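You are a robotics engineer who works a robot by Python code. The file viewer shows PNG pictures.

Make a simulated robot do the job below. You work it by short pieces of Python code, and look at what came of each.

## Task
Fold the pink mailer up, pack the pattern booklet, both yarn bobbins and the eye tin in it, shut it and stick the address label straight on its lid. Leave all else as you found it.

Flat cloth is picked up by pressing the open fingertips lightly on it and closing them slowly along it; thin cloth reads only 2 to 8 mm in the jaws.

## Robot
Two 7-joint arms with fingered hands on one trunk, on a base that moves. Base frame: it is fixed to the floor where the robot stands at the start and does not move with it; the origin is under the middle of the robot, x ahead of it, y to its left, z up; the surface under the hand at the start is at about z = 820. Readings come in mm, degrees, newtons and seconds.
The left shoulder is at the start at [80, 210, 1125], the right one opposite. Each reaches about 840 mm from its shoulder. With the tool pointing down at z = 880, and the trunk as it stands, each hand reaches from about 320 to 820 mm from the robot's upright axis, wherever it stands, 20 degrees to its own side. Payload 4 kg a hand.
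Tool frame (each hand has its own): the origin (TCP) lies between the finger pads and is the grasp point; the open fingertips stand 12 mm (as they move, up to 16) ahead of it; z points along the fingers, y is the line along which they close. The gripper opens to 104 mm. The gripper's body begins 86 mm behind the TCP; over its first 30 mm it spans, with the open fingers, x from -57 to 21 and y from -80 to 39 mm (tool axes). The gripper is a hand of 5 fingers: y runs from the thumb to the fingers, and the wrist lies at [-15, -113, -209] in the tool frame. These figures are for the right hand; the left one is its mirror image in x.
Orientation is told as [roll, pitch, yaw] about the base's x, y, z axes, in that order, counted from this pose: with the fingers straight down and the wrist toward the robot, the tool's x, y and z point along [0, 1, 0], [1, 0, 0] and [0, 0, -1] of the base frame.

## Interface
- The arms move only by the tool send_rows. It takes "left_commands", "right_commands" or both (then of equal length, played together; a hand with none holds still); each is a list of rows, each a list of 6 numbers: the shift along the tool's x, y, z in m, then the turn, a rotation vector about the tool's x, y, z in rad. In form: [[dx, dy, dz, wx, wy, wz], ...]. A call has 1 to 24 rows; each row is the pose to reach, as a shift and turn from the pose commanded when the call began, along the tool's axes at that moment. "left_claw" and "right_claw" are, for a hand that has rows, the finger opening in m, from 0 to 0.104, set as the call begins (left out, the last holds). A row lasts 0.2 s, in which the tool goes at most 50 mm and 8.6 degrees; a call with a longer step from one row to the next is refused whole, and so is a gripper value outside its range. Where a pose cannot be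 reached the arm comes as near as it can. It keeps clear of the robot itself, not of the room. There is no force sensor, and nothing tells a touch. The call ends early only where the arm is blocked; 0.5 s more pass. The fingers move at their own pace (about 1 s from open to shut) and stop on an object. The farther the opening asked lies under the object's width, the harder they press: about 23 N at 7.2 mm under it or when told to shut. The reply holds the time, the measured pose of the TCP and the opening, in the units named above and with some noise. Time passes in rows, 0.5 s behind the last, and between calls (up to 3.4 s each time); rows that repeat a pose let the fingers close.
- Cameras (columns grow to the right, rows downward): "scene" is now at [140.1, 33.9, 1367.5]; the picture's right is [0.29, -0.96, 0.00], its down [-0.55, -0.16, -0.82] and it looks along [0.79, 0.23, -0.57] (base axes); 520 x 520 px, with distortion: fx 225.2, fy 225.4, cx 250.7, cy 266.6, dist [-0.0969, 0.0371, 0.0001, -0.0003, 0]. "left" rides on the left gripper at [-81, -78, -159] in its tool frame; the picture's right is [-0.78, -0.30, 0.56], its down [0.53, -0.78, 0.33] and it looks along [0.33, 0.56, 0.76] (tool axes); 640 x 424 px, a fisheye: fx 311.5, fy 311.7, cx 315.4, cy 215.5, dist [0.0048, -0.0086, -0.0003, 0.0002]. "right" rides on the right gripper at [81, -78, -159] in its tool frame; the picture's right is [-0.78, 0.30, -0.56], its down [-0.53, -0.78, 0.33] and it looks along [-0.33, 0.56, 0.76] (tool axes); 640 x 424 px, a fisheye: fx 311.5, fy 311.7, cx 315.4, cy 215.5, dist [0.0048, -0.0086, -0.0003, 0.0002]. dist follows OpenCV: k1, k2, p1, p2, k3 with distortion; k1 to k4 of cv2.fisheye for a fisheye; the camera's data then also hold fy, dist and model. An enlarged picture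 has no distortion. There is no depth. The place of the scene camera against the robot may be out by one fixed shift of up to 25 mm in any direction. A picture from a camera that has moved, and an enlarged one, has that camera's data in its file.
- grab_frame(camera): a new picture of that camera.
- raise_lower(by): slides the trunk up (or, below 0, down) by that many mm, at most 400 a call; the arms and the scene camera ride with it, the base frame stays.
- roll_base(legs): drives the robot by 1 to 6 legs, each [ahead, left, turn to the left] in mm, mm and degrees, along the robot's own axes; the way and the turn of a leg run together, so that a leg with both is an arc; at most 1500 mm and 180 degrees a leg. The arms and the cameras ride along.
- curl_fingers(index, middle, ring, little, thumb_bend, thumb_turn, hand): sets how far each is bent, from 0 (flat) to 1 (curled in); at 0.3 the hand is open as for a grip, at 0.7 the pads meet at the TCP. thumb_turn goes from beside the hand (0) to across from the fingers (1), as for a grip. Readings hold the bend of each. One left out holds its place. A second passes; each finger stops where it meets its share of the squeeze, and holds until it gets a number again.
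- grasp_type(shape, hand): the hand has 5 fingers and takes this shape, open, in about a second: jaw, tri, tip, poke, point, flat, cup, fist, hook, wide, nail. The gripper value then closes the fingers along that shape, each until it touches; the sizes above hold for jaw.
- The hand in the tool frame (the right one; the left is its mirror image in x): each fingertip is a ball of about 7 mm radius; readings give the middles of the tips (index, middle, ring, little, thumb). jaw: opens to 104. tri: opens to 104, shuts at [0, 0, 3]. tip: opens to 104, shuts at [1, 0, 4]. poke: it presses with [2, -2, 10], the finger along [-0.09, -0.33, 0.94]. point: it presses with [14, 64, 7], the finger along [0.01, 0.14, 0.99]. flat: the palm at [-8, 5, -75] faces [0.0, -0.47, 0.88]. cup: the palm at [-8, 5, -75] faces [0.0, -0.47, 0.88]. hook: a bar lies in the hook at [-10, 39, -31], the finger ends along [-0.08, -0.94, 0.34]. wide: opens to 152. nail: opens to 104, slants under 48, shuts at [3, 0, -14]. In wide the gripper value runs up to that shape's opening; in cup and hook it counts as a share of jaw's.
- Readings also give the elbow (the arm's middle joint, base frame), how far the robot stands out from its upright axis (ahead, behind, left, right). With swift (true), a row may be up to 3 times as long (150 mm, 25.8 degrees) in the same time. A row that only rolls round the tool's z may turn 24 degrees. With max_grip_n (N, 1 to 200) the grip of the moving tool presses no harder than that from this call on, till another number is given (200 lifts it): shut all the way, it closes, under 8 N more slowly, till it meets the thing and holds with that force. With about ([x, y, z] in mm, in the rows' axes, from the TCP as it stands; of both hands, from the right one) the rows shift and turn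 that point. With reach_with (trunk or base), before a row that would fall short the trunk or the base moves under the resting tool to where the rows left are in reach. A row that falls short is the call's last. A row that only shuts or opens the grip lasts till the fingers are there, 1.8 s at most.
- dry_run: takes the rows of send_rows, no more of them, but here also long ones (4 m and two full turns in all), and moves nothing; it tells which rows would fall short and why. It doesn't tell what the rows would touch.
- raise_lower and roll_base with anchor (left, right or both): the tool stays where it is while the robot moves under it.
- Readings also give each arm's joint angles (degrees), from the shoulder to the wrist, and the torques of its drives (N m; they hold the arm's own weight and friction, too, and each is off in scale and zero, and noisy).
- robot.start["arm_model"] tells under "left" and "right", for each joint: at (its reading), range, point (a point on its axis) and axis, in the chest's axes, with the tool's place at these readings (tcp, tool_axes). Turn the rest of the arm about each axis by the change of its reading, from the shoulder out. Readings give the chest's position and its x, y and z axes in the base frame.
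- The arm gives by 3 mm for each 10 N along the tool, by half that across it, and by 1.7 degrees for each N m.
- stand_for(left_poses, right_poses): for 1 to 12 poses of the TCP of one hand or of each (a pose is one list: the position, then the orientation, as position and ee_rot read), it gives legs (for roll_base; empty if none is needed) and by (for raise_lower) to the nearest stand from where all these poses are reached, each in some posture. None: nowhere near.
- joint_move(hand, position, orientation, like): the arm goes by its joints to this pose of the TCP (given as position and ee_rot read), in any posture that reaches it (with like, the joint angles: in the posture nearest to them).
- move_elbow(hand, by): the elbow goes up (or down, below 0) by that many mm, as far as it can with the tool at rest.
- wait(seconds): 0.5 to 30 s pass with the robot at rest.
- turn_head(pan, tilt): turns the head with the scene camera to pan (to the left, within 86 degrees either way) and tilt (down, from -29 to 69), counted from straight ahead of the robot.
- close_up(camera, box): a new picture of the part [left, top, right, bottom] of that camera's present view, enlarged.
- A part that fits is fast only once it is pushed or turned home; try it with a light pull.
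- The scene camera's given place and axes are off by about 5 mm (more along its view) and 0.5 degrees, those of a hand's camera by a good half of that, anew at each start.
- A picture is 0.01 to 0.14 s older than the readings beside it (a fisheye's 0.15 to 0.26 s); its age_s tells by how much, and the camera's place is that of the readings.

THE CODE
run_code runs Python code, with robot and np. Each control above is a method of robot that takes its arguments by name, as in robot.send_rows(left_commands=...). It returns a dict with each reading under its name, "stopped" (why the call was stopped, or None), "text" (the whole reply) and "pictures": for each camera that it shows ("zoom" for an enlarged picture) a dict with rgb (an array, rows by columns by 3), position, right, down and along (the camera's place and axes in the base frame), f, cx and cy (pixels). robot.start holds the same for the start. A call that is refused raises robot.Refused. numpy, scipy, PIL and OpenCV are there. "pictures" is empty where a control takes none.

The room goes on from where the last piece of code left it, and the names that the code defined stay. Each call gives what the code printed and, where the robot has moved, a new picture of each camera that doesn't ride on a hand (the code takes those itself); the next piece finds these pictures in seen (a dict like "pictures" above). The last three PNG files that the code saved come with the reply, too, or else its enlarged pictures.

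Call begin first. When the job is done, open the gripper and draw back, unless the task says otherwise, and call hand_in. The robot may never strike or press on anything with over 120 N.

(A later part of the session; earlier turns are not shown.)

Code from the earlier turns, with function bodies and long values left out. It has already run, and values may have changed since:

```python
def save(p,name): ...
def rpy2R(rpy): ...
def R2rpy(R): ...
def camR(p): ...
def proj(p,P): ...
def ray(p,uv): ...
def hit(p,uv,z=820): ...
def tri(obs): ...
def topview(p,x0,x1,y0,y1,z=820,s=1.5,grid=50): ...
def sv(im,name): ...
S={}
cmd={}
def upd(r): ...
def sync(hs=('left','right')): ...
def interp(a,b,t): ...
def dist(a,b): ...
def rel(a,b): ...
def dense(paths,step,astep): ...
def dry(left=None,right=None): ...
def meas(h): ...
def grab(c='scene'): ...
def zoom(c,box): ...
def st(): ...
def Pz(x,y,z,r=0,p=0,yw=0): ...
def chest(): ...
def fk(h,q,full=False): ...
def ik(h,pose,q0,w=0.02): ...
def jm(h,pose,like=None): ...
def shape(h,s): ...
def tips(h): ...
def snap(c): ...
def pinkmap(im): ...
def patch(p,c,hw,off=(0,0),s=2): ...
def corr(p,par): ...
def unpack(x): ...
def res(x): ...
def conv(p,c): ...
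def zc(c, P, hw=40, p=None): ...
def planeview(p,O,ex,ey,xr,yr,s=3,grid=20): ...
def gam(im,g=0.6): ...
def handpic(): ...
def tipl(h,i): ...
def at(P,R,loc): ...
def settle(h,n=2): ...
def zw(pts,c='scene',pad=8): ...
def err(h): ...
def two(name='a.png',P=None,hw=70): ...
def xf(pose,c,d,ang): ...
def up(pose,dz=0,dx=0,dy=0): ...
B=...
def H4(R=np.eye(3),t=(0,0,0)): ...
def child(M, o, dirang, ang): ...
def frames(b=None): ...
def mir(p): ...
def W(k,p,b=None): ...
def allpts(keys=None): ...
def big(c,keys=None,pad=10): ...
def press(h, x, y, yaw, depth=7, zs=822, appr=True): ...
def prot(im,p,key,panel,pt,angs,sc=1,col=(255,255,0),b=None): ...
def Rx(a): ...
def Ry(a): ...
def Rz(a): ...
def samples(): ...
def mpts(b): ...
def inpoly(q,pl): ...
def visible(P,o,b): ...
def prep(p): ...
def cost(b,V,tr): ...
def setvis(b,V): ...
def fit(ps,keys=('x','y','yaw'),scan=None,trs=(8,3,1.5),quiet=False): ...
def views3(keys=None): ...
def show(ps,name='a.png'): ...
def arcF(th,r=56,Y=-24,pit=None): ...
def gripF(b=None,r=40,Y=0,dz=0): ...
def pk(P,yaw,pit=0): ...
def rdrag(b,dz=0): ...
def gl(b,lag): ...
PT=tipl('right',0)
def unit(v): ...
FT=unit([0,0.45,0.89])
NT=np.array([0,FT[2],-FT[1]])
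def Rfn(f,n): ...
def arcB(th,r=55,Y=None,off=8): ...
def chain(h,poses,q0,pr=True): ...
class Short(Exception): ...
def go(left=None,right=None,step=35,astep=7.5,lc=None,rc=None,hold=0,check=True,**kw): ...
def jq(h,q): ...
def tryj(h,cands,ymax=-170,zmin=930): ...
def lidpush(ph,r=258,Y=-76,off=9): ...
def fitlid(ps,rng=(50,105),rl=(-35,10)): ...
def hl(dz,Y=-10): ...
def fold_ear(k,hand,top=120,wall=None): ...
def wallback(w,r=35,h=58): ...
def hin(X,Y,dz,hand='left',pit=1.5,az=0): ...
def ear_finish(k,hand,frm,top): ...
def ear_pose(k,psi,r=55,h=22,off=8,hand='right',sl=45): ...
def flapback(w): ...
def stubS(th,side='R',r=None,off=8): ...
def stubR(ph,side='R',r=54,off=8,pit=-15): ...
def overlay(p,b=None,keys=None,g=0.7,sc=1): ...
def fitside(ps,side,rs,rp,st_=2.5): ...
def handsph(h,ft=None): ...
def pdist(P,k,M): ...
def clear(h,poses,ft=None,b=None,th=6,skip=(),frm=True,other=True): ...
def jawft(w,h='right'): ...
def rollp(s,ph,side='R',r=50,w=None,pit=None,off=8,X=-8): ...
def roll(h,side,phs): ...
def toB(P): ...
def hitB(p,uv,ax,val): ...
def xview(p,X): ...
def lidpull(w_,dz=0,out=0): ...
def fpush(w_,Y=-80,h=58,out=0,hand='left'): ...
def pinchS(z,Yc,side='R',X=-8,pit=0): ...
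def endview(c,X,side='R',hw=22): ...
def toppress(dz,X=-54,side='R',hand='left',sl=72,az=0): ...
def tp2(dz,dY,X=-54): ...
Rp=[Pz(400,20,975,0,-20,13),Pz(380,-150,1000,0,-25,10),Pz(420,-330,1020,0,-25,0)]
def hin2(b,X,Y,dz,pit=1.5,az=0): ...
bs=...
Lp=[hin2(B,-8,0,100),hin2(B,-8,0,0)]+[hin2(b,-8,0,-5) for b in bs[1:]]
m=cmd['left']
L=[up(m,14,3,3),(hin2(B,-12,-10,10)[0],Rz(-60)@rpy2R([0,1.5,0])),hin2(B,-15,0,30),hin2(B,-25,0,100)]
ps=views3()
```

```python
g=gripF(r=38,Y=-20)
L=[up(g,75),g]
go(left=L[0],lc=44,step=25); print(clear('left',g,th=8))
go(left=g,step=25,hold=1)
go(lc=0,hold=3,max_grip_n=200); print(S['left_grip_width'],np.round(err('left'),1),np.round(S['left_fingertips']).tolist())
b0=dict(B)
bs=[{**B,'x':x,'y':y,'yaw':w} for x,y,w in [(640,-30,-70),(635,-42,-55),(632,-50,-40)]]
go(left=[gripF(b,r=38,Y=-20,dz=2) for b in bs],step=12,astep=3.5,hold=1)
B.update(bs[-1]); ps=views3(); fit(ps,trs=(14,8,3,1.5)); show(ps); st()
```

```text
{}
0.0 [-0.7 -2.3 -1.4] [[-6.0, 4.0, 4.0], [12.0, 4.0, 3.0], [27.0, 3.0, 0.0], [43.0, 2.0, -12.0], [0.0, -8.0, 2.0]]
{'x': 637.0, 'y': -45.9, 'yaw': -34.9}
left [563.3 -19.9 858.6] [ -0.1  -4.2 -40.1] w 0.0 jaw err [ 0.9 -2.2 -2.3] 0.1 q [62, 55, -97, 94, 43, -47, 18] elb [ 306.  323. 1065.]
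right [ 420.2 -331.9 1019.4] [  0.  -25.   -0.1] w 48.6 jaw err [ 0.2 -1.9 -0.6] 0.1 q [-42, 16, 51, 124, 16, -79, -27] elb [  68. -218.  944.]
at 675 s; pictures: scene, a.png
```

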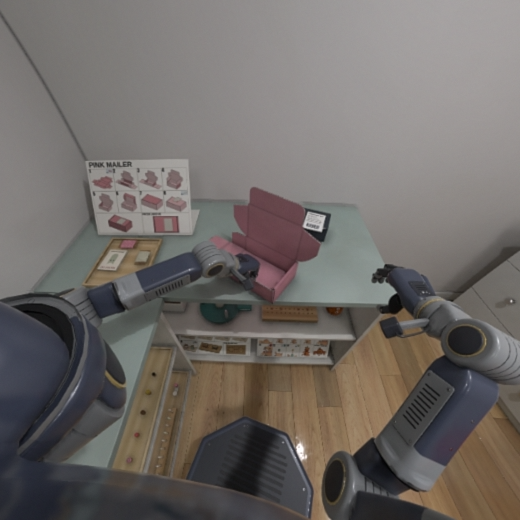

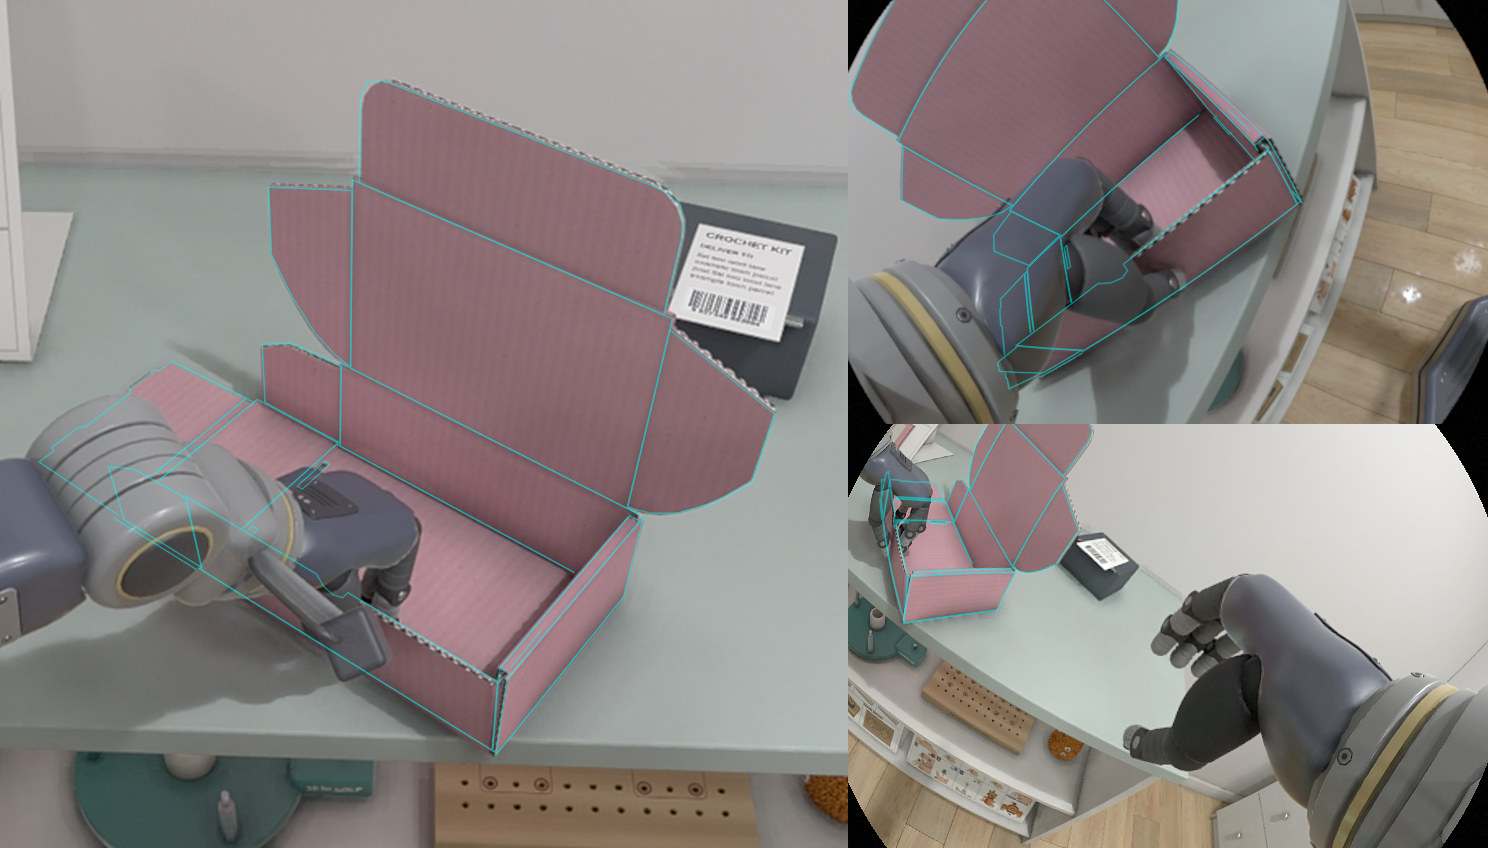

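```python
def turn(h,dyaw,to,n=None,step=12,astep=3.5,dry_=False):
    c=np.array([B['x'],B['y']]); d=np.array(to,float)-c; n=n or max(2,int(abs(dyaw)/12)+1)
    P=[xf(cmd[h],c,d*t,dyaw*t) for t in np.linspace(0,1,n+1)[1:]]
    if dry_: return dry(**{h:P})
    go(**{h:P},step=step,astep=astep,hold=1)
    B['x'],B['y']=to; B['yaw']+=dyaw
for a in (40,50,60): print(a,turn('left',a,(630,-70),dry_=True)[:260])
```

```text
40 every row is in reach
left fingertips at the last pose, as now bent (base frame): [[569.0, -24.0, 856.0], [566.0, -8.0, 857.0], [563.0, 8.0, 860.0], [558.0, 23.0, 872.0], [556.0, -21.0, 857.0]]
50 every row is in reach
left fingertips at the last pose, as now bent (base frame): [[577.0, -35.0, 856.0], [572.0, -19.0, 857.0], [566.0, -5.0, 860.0], [558.0, 10.0, 872.0], [564.0, -34.0, 857.0]]
60 every row is in reach
left fingertips at the last pose, as now bent (base frame): [[587.0, -44.0, 856.0], [579.0, -30.0, 857.0], [570.0, -16.0, 860.0], [560.0, -3.0, 872.0], [574.0, -45.0, 857.0]]
at 675 s; pictures: scene
```

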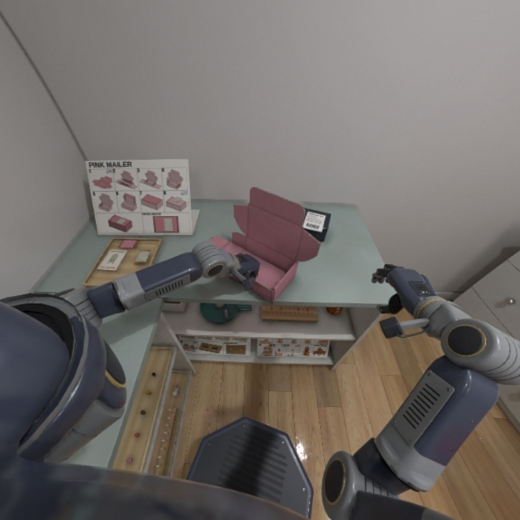

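```python
turn('left',45,(630,-70))
go(left=up(cmd['left'],-2),step=5)
shape('right','point')
ps=views3(); fit(ps,scan={'F':(80,100),'Bk':(76,100),'lid':(-14,12)}); show(ps); st()
def lidback(l,az=45,sl=20,Y=-30,r=122,off=8.5,rollv=(0,0,1),bk=86):
    b={**B,'lid':l,'Bk':bk}; a=np.radians(az); s_=np.radians(sl)
    f=Rz(B['yaw']+az)@np.array([np.cos(s_),0,-np.sin(s_)])
    return at(W('lid',(r,Y,off),b),Rfn(f,rollv),PT),b
for az in (30,45,55):
  for sl in (10,25,40):
    P=[lidback(l,az,sl) for l in (20,0,-20,-35)]
    print(az,sl,clear('right',[p[0] for p in P],b=[p[1] for p in P],frm=False,th=25,skip=('tuck',)),dry(right=[p[0] for p in P])[:120].split('\n')[0])
```

```text
{'x': 628.9, 'y': -71.0, 'yaw': 9.6, 'F': 84.9, 'Bk': 86.9, 'lid': 2.4}
left [ 561.1 -104.2  858.3] [-0.1 -4.2  4.9] w 0.0 jaw err [ 3.8 -1.4 -0.6] 0.1 q [25, 44, -77, 86, 3, -85, 75] elb [ 342.  186. 1015.]
right [ 420.3 -332.5 1020. ] [ -0.1 -25.2  -0.2] w 0.1 point err [ 0.3 -2.5 -0. ] 0.3 q [-42, 16, 51, 124, 16, -79, -27] elb [  70. -218.  942.]
30 10 {'lid': (-1, 'tip0', 0), 'otherhand': (-38, 'cam', 1), 'dR': (8, 'f3', 3)} right hand would fall short: row 4 (row 4: joint 4 at its end (1 is at the shoulder); short by 28.0 mm and 0.0 degrees; 
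30 25 {'lid': (-2, 'tip0', 0), 'dR': (19, 'f3', 3), 'otherhand': (-14, 'cam', 0)} right hand would fall short: row 4 (row 4: joint 4 at its end (1 is at the shoulder); short by 6.0 mm and 0.0 degrees; t
30 40 {'lid': (-6, 'tip0', 0), 'dR': (20, 'f3', 0), 'otherhand': (14, 'cam', 0)} right hand would fall short: row 4 (row 4: joint 4 at its end (1 is at the shoulder); short by 9.0 mm and 0.0 degrees; t
45 10 {'lid': (-3, 'f3', 3), 'dR': (-8, 'f3', 3), 'otherhand': (-20, 'cam', 0)} right hand would fall short: row 2, 3, 4 (row 2: joint 4 at its end (1 is at the shoulder); short by 11.0 mm and 0.0 deg
45 25 {'lid': (-2, 'tip0', 0), 'dR': (3, 'f3', 3), 'otherhand': (-7, 'cam', 0)} right hand would fall short: row 3, 4 (row 3: joint 4 at its end (1 is at the shoulder); short by 31.0 mm and 0.0 degree
45 40 {'lid': (-5, 'tip0', 0), 'dR': (2, 'f3', 0)} right hand would fall short: row 3, 4 (row 3: joint 4 at its end (1 is at the shoulder); short by 29.0 mm and 0.0 degree
55 10 {'lid': (-9, 'f2', 3), 'dR': (-9, 'f3', 1), 'otherhand': (15, 'cam', 0)} right hand would fall short: row 1, 2, 3, 4 (row 1: joint 4 at its end (1 is at the shoulder); short by 12.0 mm and 3.0 
55 25 {'lid': (-4, 'f2', 0), 'dR': (-9, 'f3', 1), 'otherhand': (22, 'cam', 0)} right hand would fall short: row 2, 3, 4 (row 2: joint 4 at its end (1 is at the shoulder); short by 37.0 mm and 0.0 deg
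55 40 {'lid': (-8, 'f2', 0), 'dR': (-3, 'f3', 0)} right hand would fall short: row 2, 3, 4 (row 2: joint 4 at its end (1 is at the shoulder); short by 29.0 mm and 0.0 deg
at 681 s; pictures: scene, a.png
```

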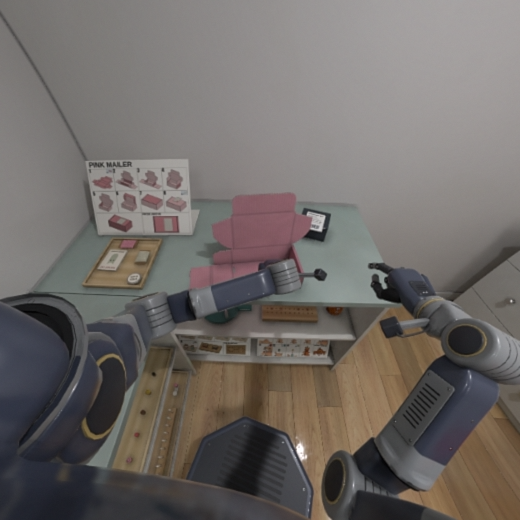

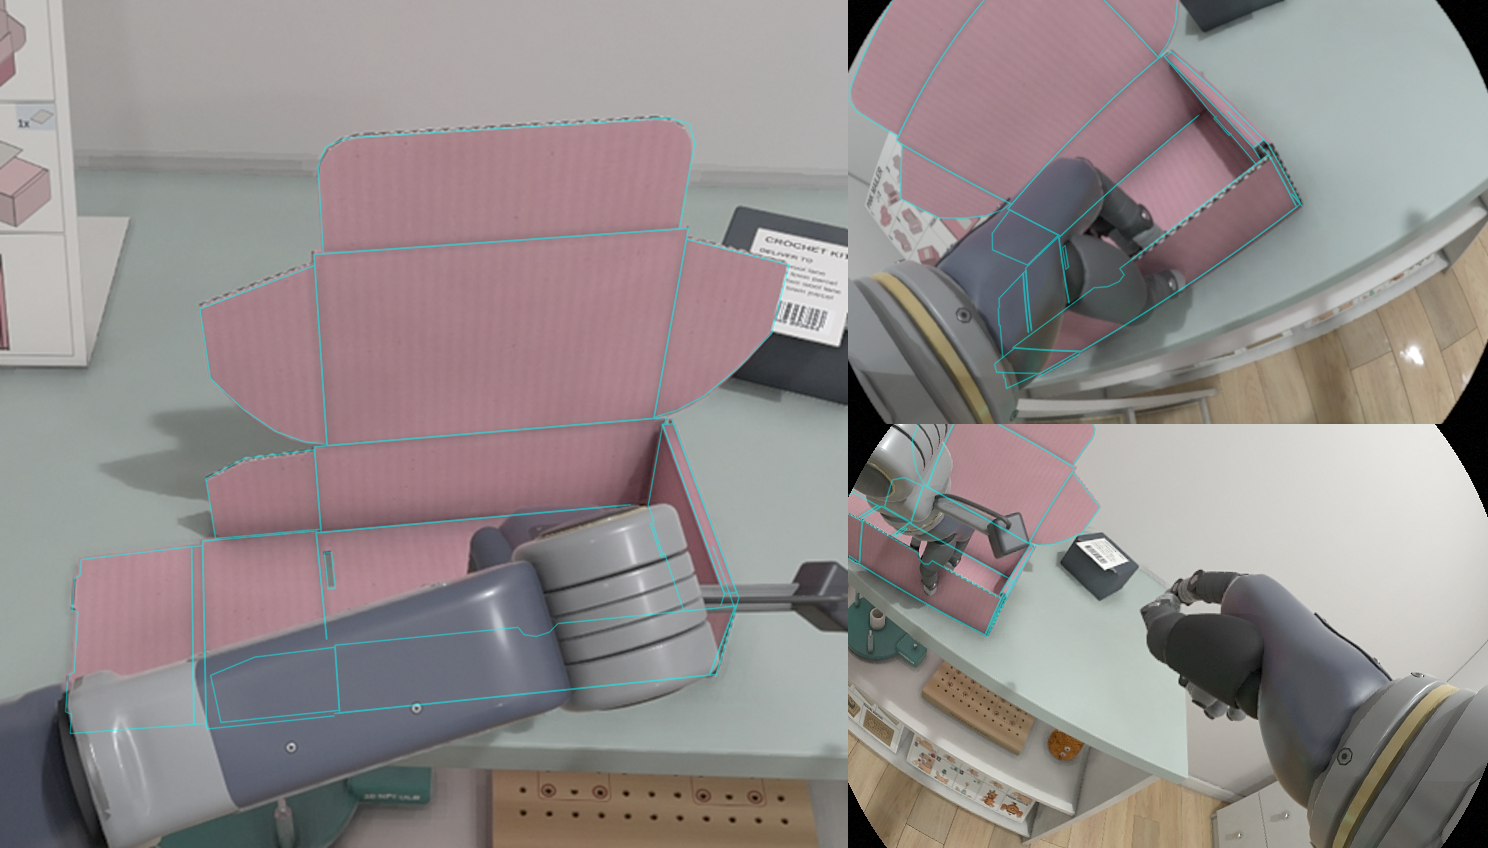

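```python
go(right=Pz(330,-400,1060,0,-40,0),step=45)
r=upd(robot.roll_base(legs=[[0,0,24]],anchor='left')); print(r['stopped']); sync()
upd(robot.turn_head(pan=-10,tilt=48))
print({k:S[k] for k in S if 'base' in k or 'stand' in k or 'chest' in k or 'robot' in k})
ps=views3(); fit(ps); show(ps); st()
for az in (25,35,45):
  for sl in (25,35,45):
    P=[lidback(l,az,sl,off=10) for l in (20,0,-20,-35)]
    print(az,sl,clear('right',[p[0] for p in P],b=[p[1] for p in P],frm=False,th=25,skip=('tuck',)),dry(right=[p[0] for p in P])[:120].split('\n')[0])
```

```text
None
{'robot x, y, heading': [1.9, -34.5, 13.9], 'stands out': [595.0, 270.0, 286.0, 385.0], 'chest position': [7.7, -35.2, 1235.2], 'chest axes': [[0.9701, 0.2426, -0.0022], [-0.2426, 0.9701, 0.0008], [0.0023, -0.0003, 1.0]]}
{'x': 629.1, 'y': -70.7, 'yaw': 9.4}
left [ 558.7 -105.1  860.5] [-0.2 -4.4  5.4] w 0.0 jaw err [-2.5 -0.5  2.2] 0.1 q [-13, 56, -72, 60, 12, -73, 75] elb [ 303.  173. 1062.]
right [ 451.1 -234.4 1060.4] [ -0.1 -40.1  23.8] w 95.9 point err [ 0.3 -0.3  0. ] 0.1 q [-27, -5, 66, 133, 60, -72, -39] elb [  63. -240.  935.]
25 25 {'lid': (0, 'tip0', 0), 'otherhand': (-16, 'cam', 0)} every row is in reach
25 35 {'lid': (-2, 'tip0', 0), 'otherhand': (-10, 'cam', 0)} every row is in reach
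25 45 {'lid': (-4, 'tip0', 0), 'otherhand': (10, 'cam', 0)} every row is in reach
35 25 {'lid': (0, 'tip0', 0), 'dR': (16, 'f3', 3), 'otherhand': (-22, 'cam', 0)} every row is in reach
35 35 {'lid': (-2, 'tip0', 0), 'dR': (19, 'f3', 0), 'otherhand': (13, 'cam', 0)} every row is in reach
35 45 {'lid': (-4, 'tip0', 0), 'dR': (18, 'f3', 0)} every row is in reach
45 25 {'lid': (0, 'tip0', 0), 'dR': (6, 'f3', 3), 'otherhand': (-10, 'cam', 0)} every row is in reach
45 35 {'lid': (-2, 'tip0', 0), 'dR': (5, 'f3', 0), 'otherhand': (18, 'cam', 0)} every row is in reach
45 45 {'lid': (-3, 'tip0', 0), 'dR': (6, 'f3', 0)} every row is in reach
at 688 s; pictures: scene, a.png
```

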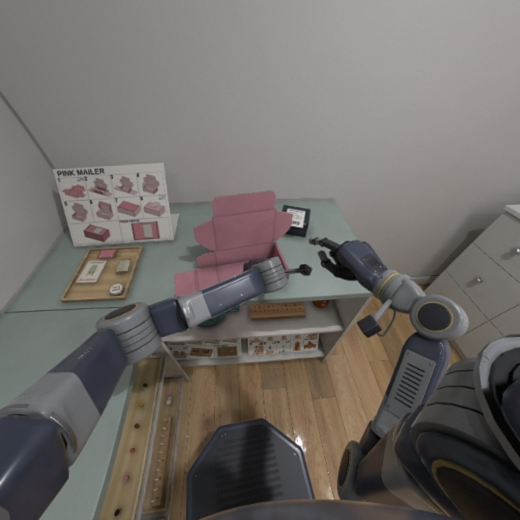

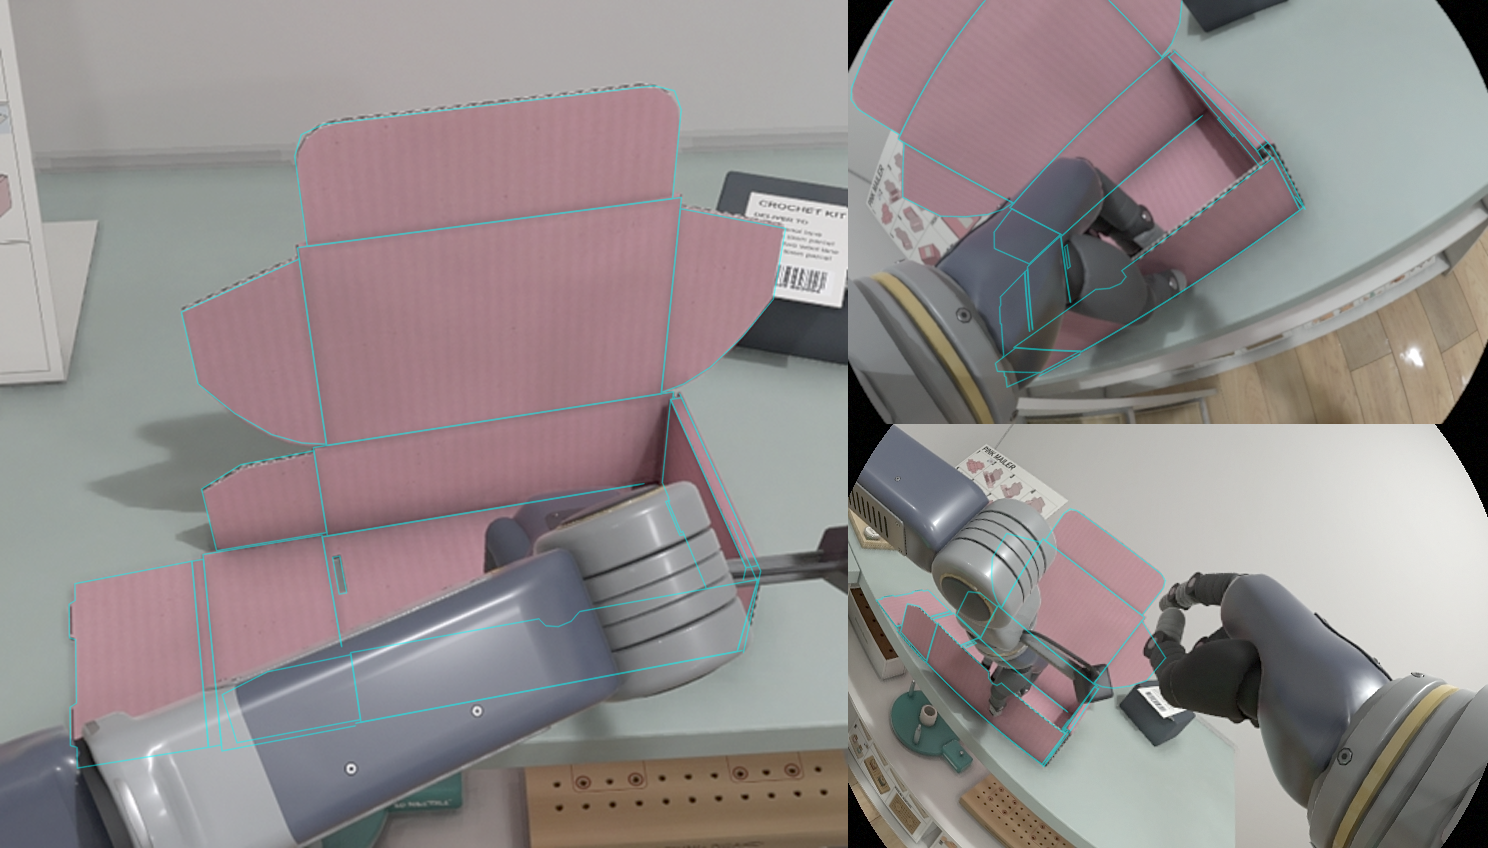

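```python
lb=lambda l: lidback(l,35,45,off=11,Y=-25)
P0=[up(cmd['right'],90,10,-50),up(lb(25)[0],40),lb(16)[0]]
print(clear('right',P0,th=25)); print(dry(right=P0)[:200])
c_=clear('right',P0,th=8)
if not c_:
    go(right=P0,step=35)
    go(right=[lb(l)[0] for l in (8,0,-8,-16,-24,-32)],step=9,hold=1)
    B['lid']=-30; ps=views3(); fit(ps,scan={'Bk':(70,95),'lid':(-44,0),'F':(76,95)}); show(ps); st()
```

```text
{}
every row is in reach
right fingertips at the last pose, as now bent (base frame): [[679.0, 8.0, 1015.0], [646.0, -74.0, 1049.0], [655.0, -86.0, 1051.0], [664.0, -95.0, 1056.0], [651.0, -21.0, 1030.0]
{'x': 629.6, 'y': -70.5, 'yaw': 9.5, 'Bk': 85.1, 'lid': -27.8, 'F': 84.0}
left [ 560.4 -104.6  860.7] [-0.1 -4.4  5.4] w 0.0 jaw err [-0.8  0.   2.4] 0.2 q [-12, 56, -72, 61, 12, -74, 75] elb [ 301.  172. 1064.]
right [ 736.3 -121.8  985.3] [ -0.1 -18.2  44.6] w 0.0 point err [-2.2 -0.4  2.2] 0.2 q [2, 56, 15, 50, 31, -70, -54] elb [ 338. -211. 1049.]
at 695 s; pictures: scene, a.png
```

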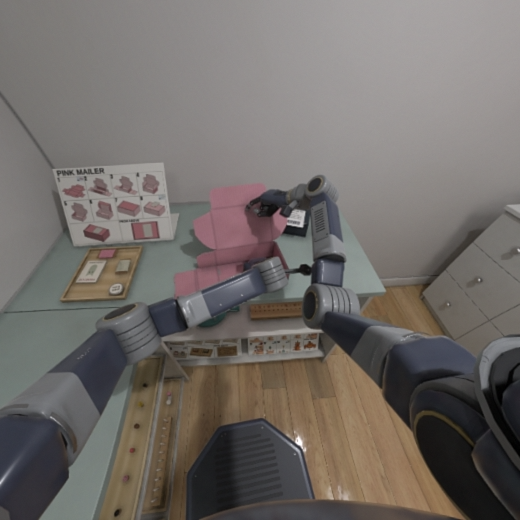

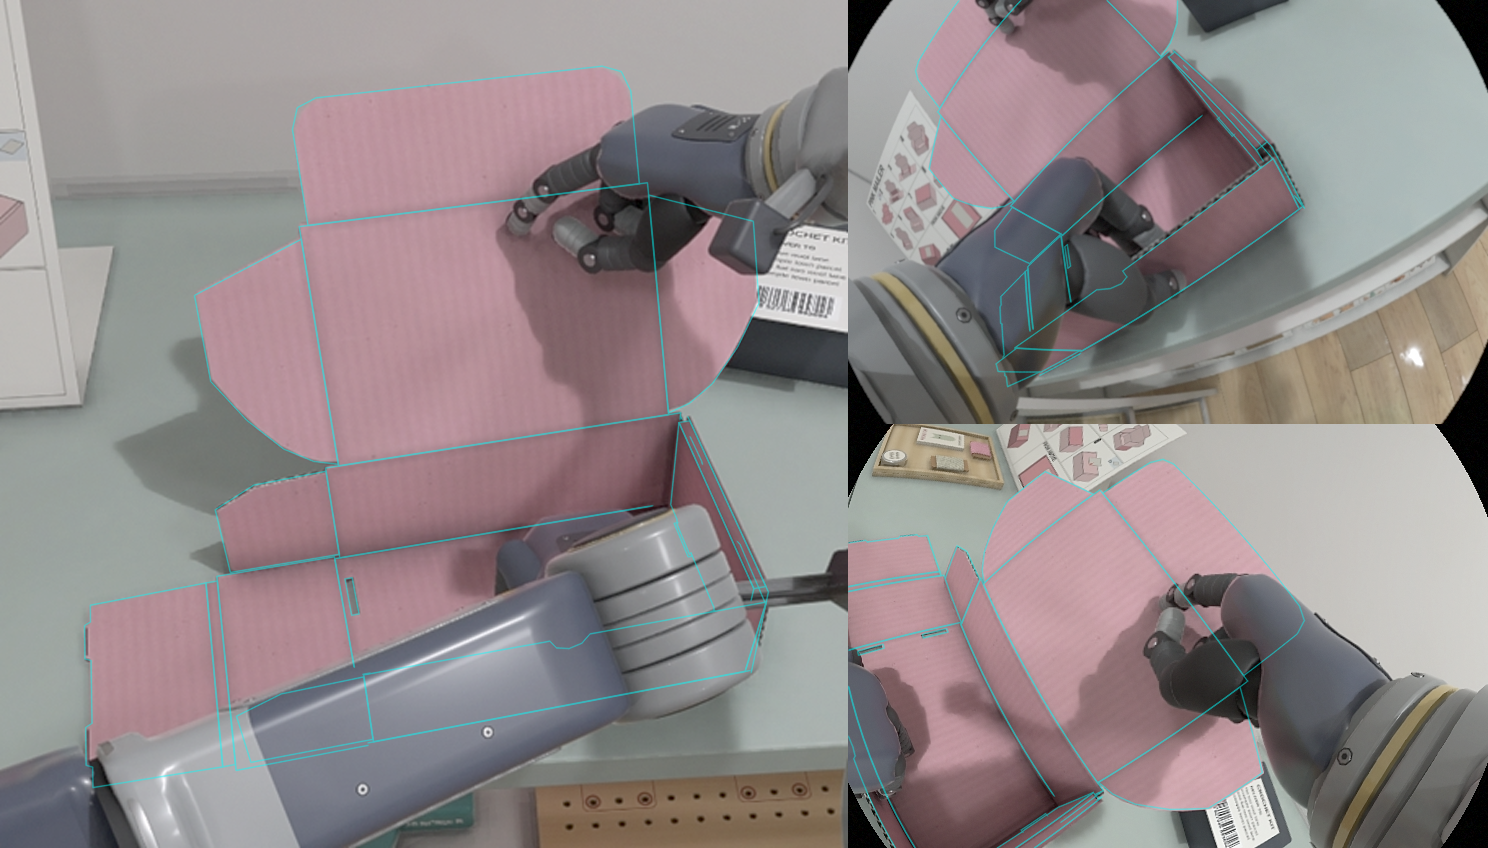

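```python
go(right=[lb(l)[0] for l in (-20,-8,4,14)],step=12,hold=1)
B['lid']=-5; ps=views3(); fit(ps,scan={'Bk':(78,95),'lid':(-28,8),'F':(76,95)}); show(ps)
```

```text
{'x': 628.7, 'y': -70.9, 'yaw': 9.5, 'Bk': 83.8, 'lid': -7.0, 'F': 86.3}
at 698 s; pictures: scene, a.png
```

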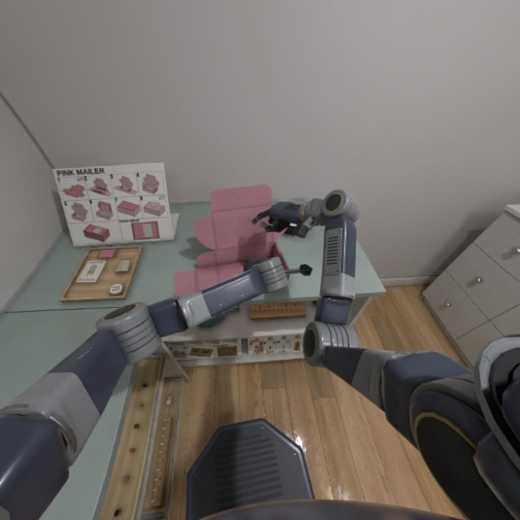

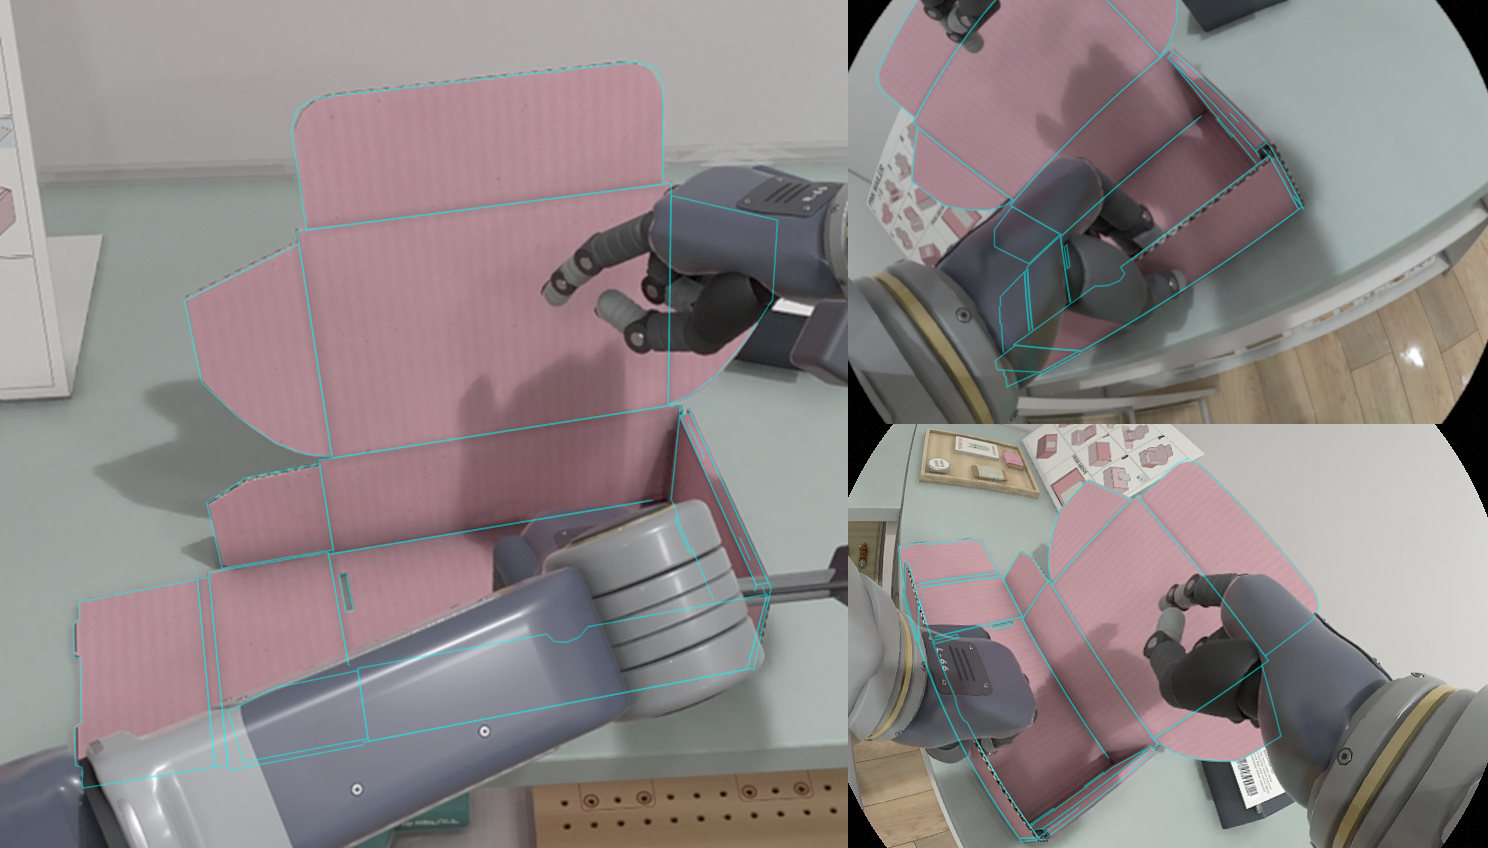

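```python
go(right=[up(lb(25)[0],40),Pz(440,-330,1150,0,-35,25),Pz(440,-440,1080,0,-30,20)],step=45)
print(turn('left',18,(620,-95),dry_=True)[:200])
turn('left',18,(620,-95))
# straighten the front wall while it is held
g0=cmd['left']; v=frames()['base'][:3,0]
go(lc=44,hold=3)
go(left=up(cmd['left'],80),step=30,hold=1)
ps=views3(); fit(ps,scan={'Bk':(78,95),'lid':(-14,8),'F':(76,95)}); show(ps); st()
def gripR(b=None,r=42,X=-12,dz=0):
    b=b or B
    return up((W('base',(X,-110.3,r),b),Rz(b['yaw']-90)@rpy2R([0,0,0])),dz)
L=[up(cmd['left'],20),(W('base',(-35,-60,140)),Rz(B['yaw']-45)@rpy2R([0,0,0])),gripR(dz=75),gripR()]
print(clear('left',L,th=12)); print(dry(left=L)[:300])
```

```text
every row is in reach
left fingertips at the last pose, as now bent (base frame): [[587.0, -71.0, 856.0], [578.0, -56.0, 857.0], [568.0, -42.0, 859.0], [557.0, -31.0, 871.0], [573.0, -72.0, 857.0]]
{'x': 620.9, 'y': -97.2, 'yaw': 27.0, 'Bk': 83.7, 'lid': -6.0, 'F': 84.0}
left [ 566.5 -149.6  937.8] [-0.2 -4.6 23.5] w 43.8 jaw err [ 0.3 -1.7 -0.5] 0.2 q [-29, 69, -64, 46, 15, -89, 86] elb [ 317.   91. 1119.]
right [ 441.5 -440.7 1086. ] [  0.  -29.8  20.1] w 0.0 point err [ 1.5 -0.7  6. ] 0.2 q [61, 33, 8, 107, 66, -106, -43] elb [ 188. -357.  970.]
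{}
left hand would fall short: row 3, 4 (row 3: joint 4 at its end (1 is at the shoulder); short by 17.0 mm and 13.0 degrees; no clear posture reaches the last pose from here; it does with the base 71.0 mm ahead and -71.0 to the left; with reach_with the robot looks for a place from which the rows are
at 706 s; pictures: scene, a.png
```

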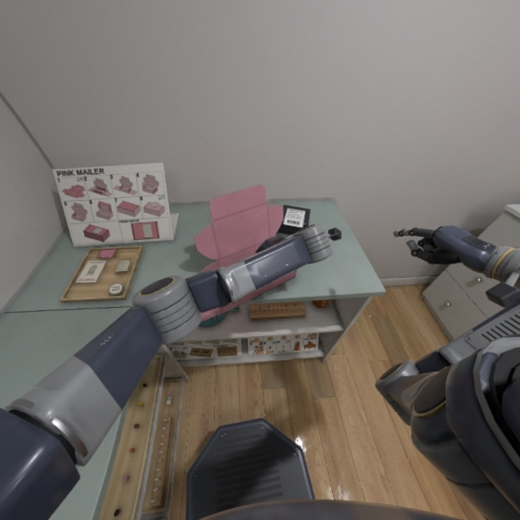

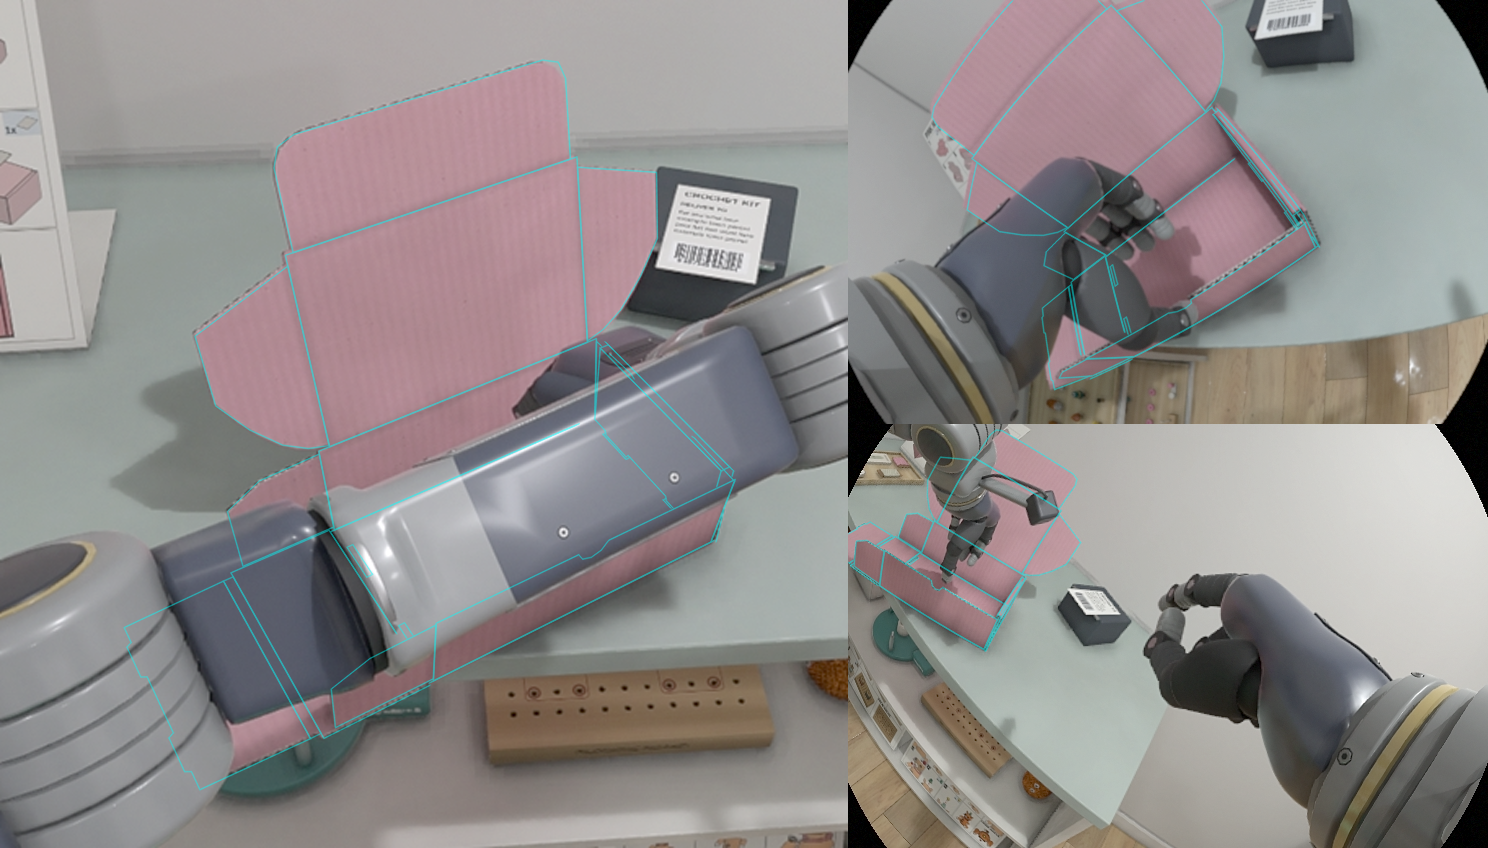

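```python
L=[Pz(500,-90,960,0,-10,5),Pz(400,60,980,0,-25,-10),Pz(400,230,1000,0,-25,-15)]
print(clear('left',L,th=15)); go(left=L,step=45)
shape('right','jaw'); go(rc=44)
g=gripF(r=38,Y=-10)
R=[Pz(480,-330,1020,0,-15,25),up(g,75),g]
print(clear('right',R,th=10)); print(dry(right=R)[:200])
go(right=R[:2],step=40,hold=1); go(right=g,step=25,hold=1)
go(rc=0,hold=3,max_grip_n=200); print(np.round(S['right_fingertips']).tolist())
print(turn('right',62,(605,-125),dry_=True)[:300])
turn('right',25,(615,-110))
ps=views3(); fit(ps,trs=(14,8,3,1.5)); show(ps); st()
```

```text
{}
{}
every row is in reach
right fingertips at the last pose, as now bent (base frame): [[592.0, -41.0, 858.0], [602.0, -55.0, 858.0], [612.0, -67.0, 863.0], [620.0, -80.0, 875.0], [548.0, -79.0, 853.0]]
[[8.0, 6.0, 4.0], [-10.0, 5.0, 3.0], [-27.0, 4.0, 0.0], [-44.0, 3.0, -12.0], [2.0, -6.0, 3.0]]
every row is in reach
right fingertips at the last pose, as now bent (base frame): [[627.0, -109.0, 855.0], [645.0, -108.0, 857.0], [661.0, -107.0, 860.0], [677.0, -107.0, 872.0], [635.0, -120.0, 856.0]]
{'x': 621.1, 'y': -113.8, 'yaw': 44.1}
left [399.6 229.2 998.2] [ -0.3 -25.1 -14.6] w 43.8 jaw err [-0.4 -0.8 -1.8] 0.4 q [92, 88, -118, 130, 8, -21, 71] elb [  -4.  474. 1234.]
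right [ 575.1 -178.   861.8] [ 0.1 -5.7 52.2] w 0.0 jaw err [-1.5 -2.5  3. ] 0.4 q [30, 29, -23, 77, 45, -77, -52] elb [ 217. -297.  964.]
at 721 s; pictures: scene, a.png
```

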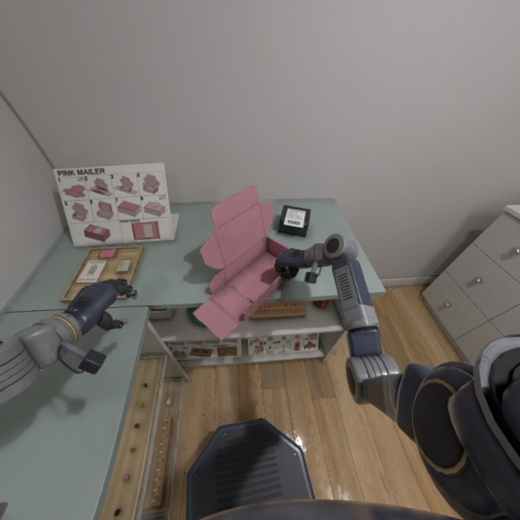

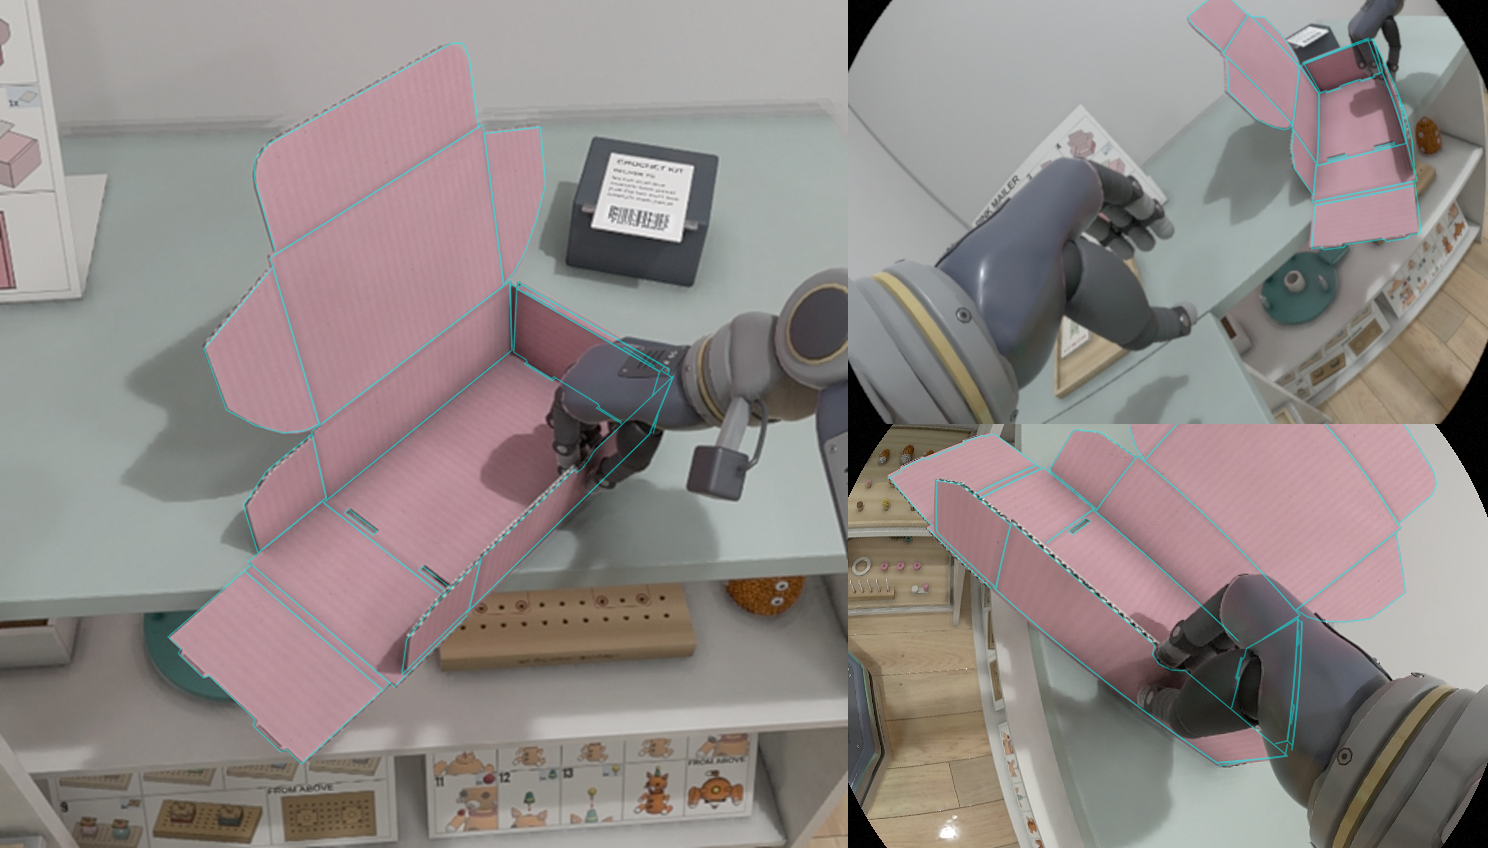

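```python
t=turn('right',44,(608,-125),dry_=True); print(t[:300])
if 'short' not in t:
    turn('right',44,(608,-125))
ps=views3(); fit(ps,scan={'Bk':(78,95),'lid':(-14,8),'F':(76,95)},trs=(14,8,3,1.5)); show(ps); st()
```

```text
every row is in reach
right fingertips at the last pose, as now bent (base frame): [[633.0, -108.0, 855.0], [649.0, -106.0, 857.0], [665.0, -103.0, 860.0], [681.0, -103.0, 873.0], [640.0, -119.0, 856.0]]
{'x': 609.7, 'y': -125.2, 'yaw': 87.6, 'Bk': 84.1, 'lid': -6.2, 'F': 85.9}
left [399.6 229.2 998.2] [ -0.3 -25.1 -14.6] w 43.8 jaw err [-0.4 -0.8 -1.8] 0.4 q [92, 88, -118, 130, 8, -21, 71] elb [  -4.  476. 1234.]
right [ 618.4 -201.2  858.1] [ 0.1 -5.9 95.9] w 0.0 jaw err [-0.5 -0.9 -0.7] 0.2 q [21, 62, -24, 22, 63, -93, -104] elb [ 346. -312. 1075.]
at 724 s; pictures: scene, a.png
```

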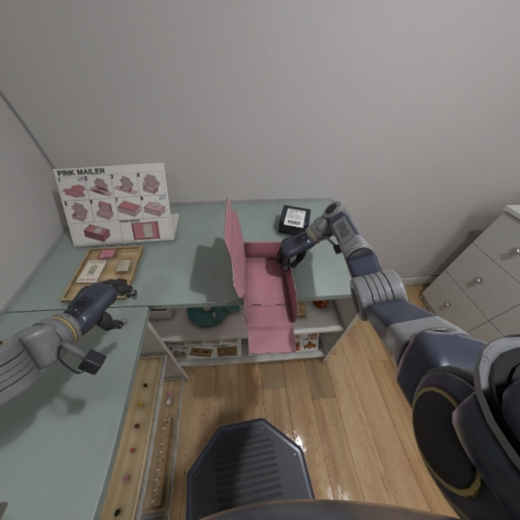

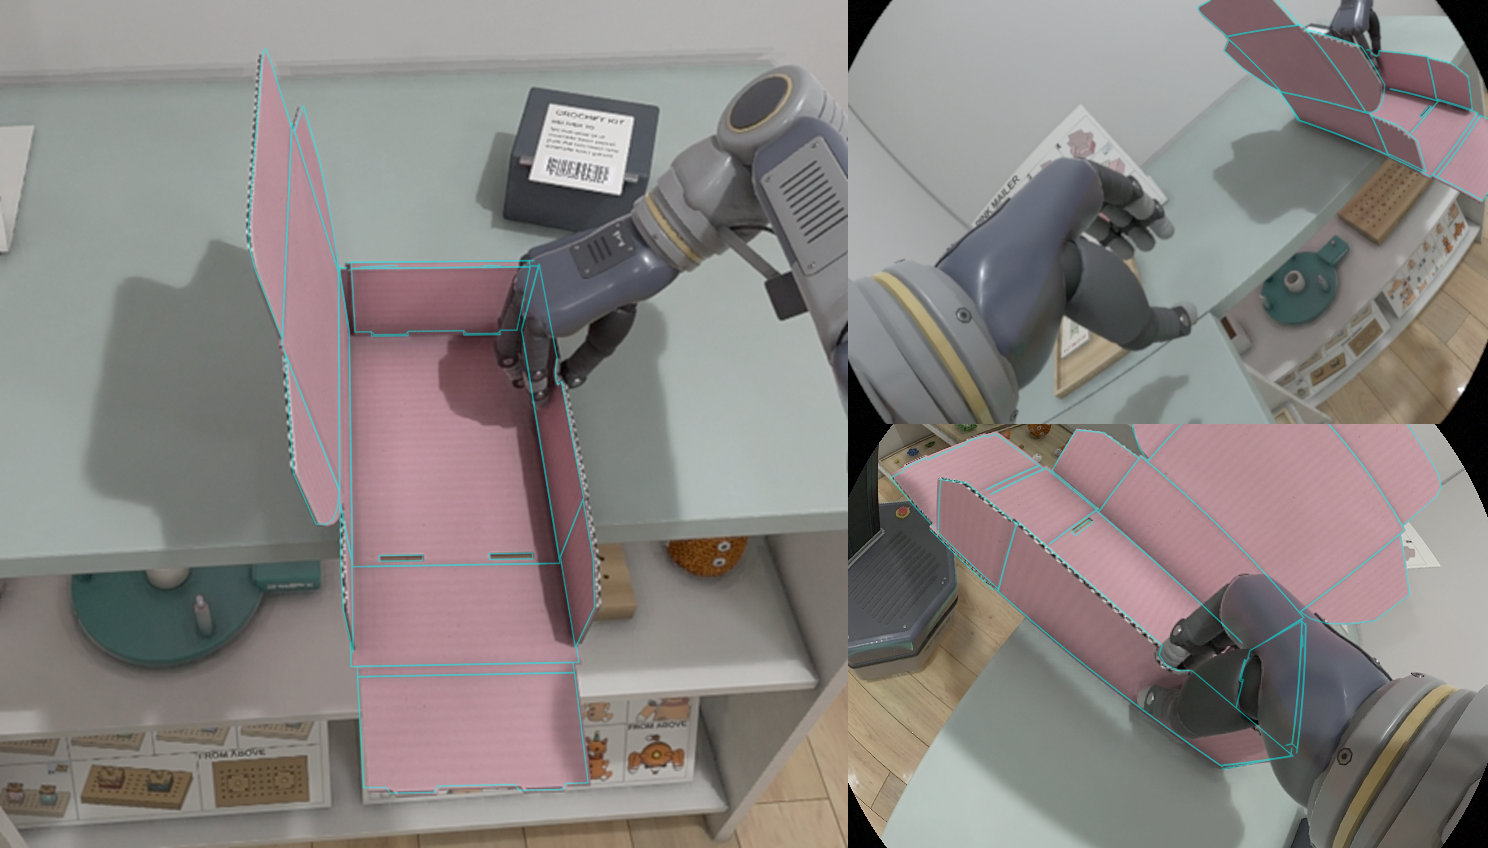

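```python
r=upd(robot.roll_base(legs=[[0,0,10]],anchor='right')); print(r['stopped'],S['robot x, y, heading']); sync(['left'])
upd(robot.turn_head(pan=-22,tilt=48))
go(rc=48,hold=3)
go(right=up(cmd['right'],75),step=30,hold=1)
shape('left','point'); go(lc=0,hold=2); print(np.round(S['left_fingertips'],1).tolist(),PT,NT,FT)
ps=views3(); fit(ps,scan={'Bk':(78,95),'lid':(-14,8),'F':(76,95)})
R=[hin(5,15,100,'right'),hin(5,15,0,'right')]
print(clear('right',R,th=10)); print(dry(right=R)[:200])
go(right=R,step=30); go(right=hin(5,15,-12,'right'),step=5,hold=1)
E=[ear_pose('eBL',t,hand='left') for t in (-15,0,30,60,90,110,131)]
Eb=[{**B,'eBL':max(t,0)} for t in (-15,0,30,60,90,110,131)]
print(clear('left',E,b=Eb,frm=False,th=12)); print(dry(left=E)[:300])
ps=views3(); fit(ps); show(ps); st()
```

```text
None [2.8, -38.9, 24.0]
[[-12.8, 63.4, 0.4], [9.9, -7.0, -58.1], [24.9, -9.9, -61.9], [36.3, -9.9, -67.2], [-17.2, 31.0, -27.5]] [12.4 59.2  2.2] [ 0.          0.89241278 -0.45121994] [0.         0.45121994 0.89241278]
{'x': 605.6, 'y': -128.3, 'yaw': 88.6, 'Bk': 84.9, 'lid': -7.1, 'F': 86.3}
{'Bk': (5, 'f3', 1), 'lid': (9, 'f1', 1), 'base': (0, 'tip1', 1), 'table': (2, 'tip1', 1)}
every row is in reach
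right fingertips at the last pose, as now bent (base frame): [[591.0, -14.0, 830.0], [608.0, -12.0, 830.0], [624.0, -10.0, 834.0], [640.0, -5.0, 847.0], [604.0, -76.0, 832.0]]
{'eBL': (-5, 'f0', 2)}
every row is in reach
left fingertips at the last pose, as now bent (base frame): [[539.0, -26.0, 850.0], [455.0, -51.0, 882.0], [443.0, -41.0, 886.0], [436.0, -31.0, 891.0], [508.0, -50.0, 866.0]]
{'x': 606.9, 'y': -128.4, 'yaw': 88.5}
left [347.4 291.2 998.5] [ -0.3 -25.2  -4.9] w 96.2 point err [-1.  -3.1 -0.2] 0.2 q [92, 88, -118, 130, 8, -22, 71] elb [ -90.  467. 1233.]
right [ 587.3 -124.7  834.8] [ 0.1 -0.1 88.8] w 47.9 jaw err [-3.5 -1.8 12.8] 1.6 q [31, 41, -24, 57, 52, -91, -82] elb [ 307. -269.  998.]
at 741 s; pictures: scene, a.png
```

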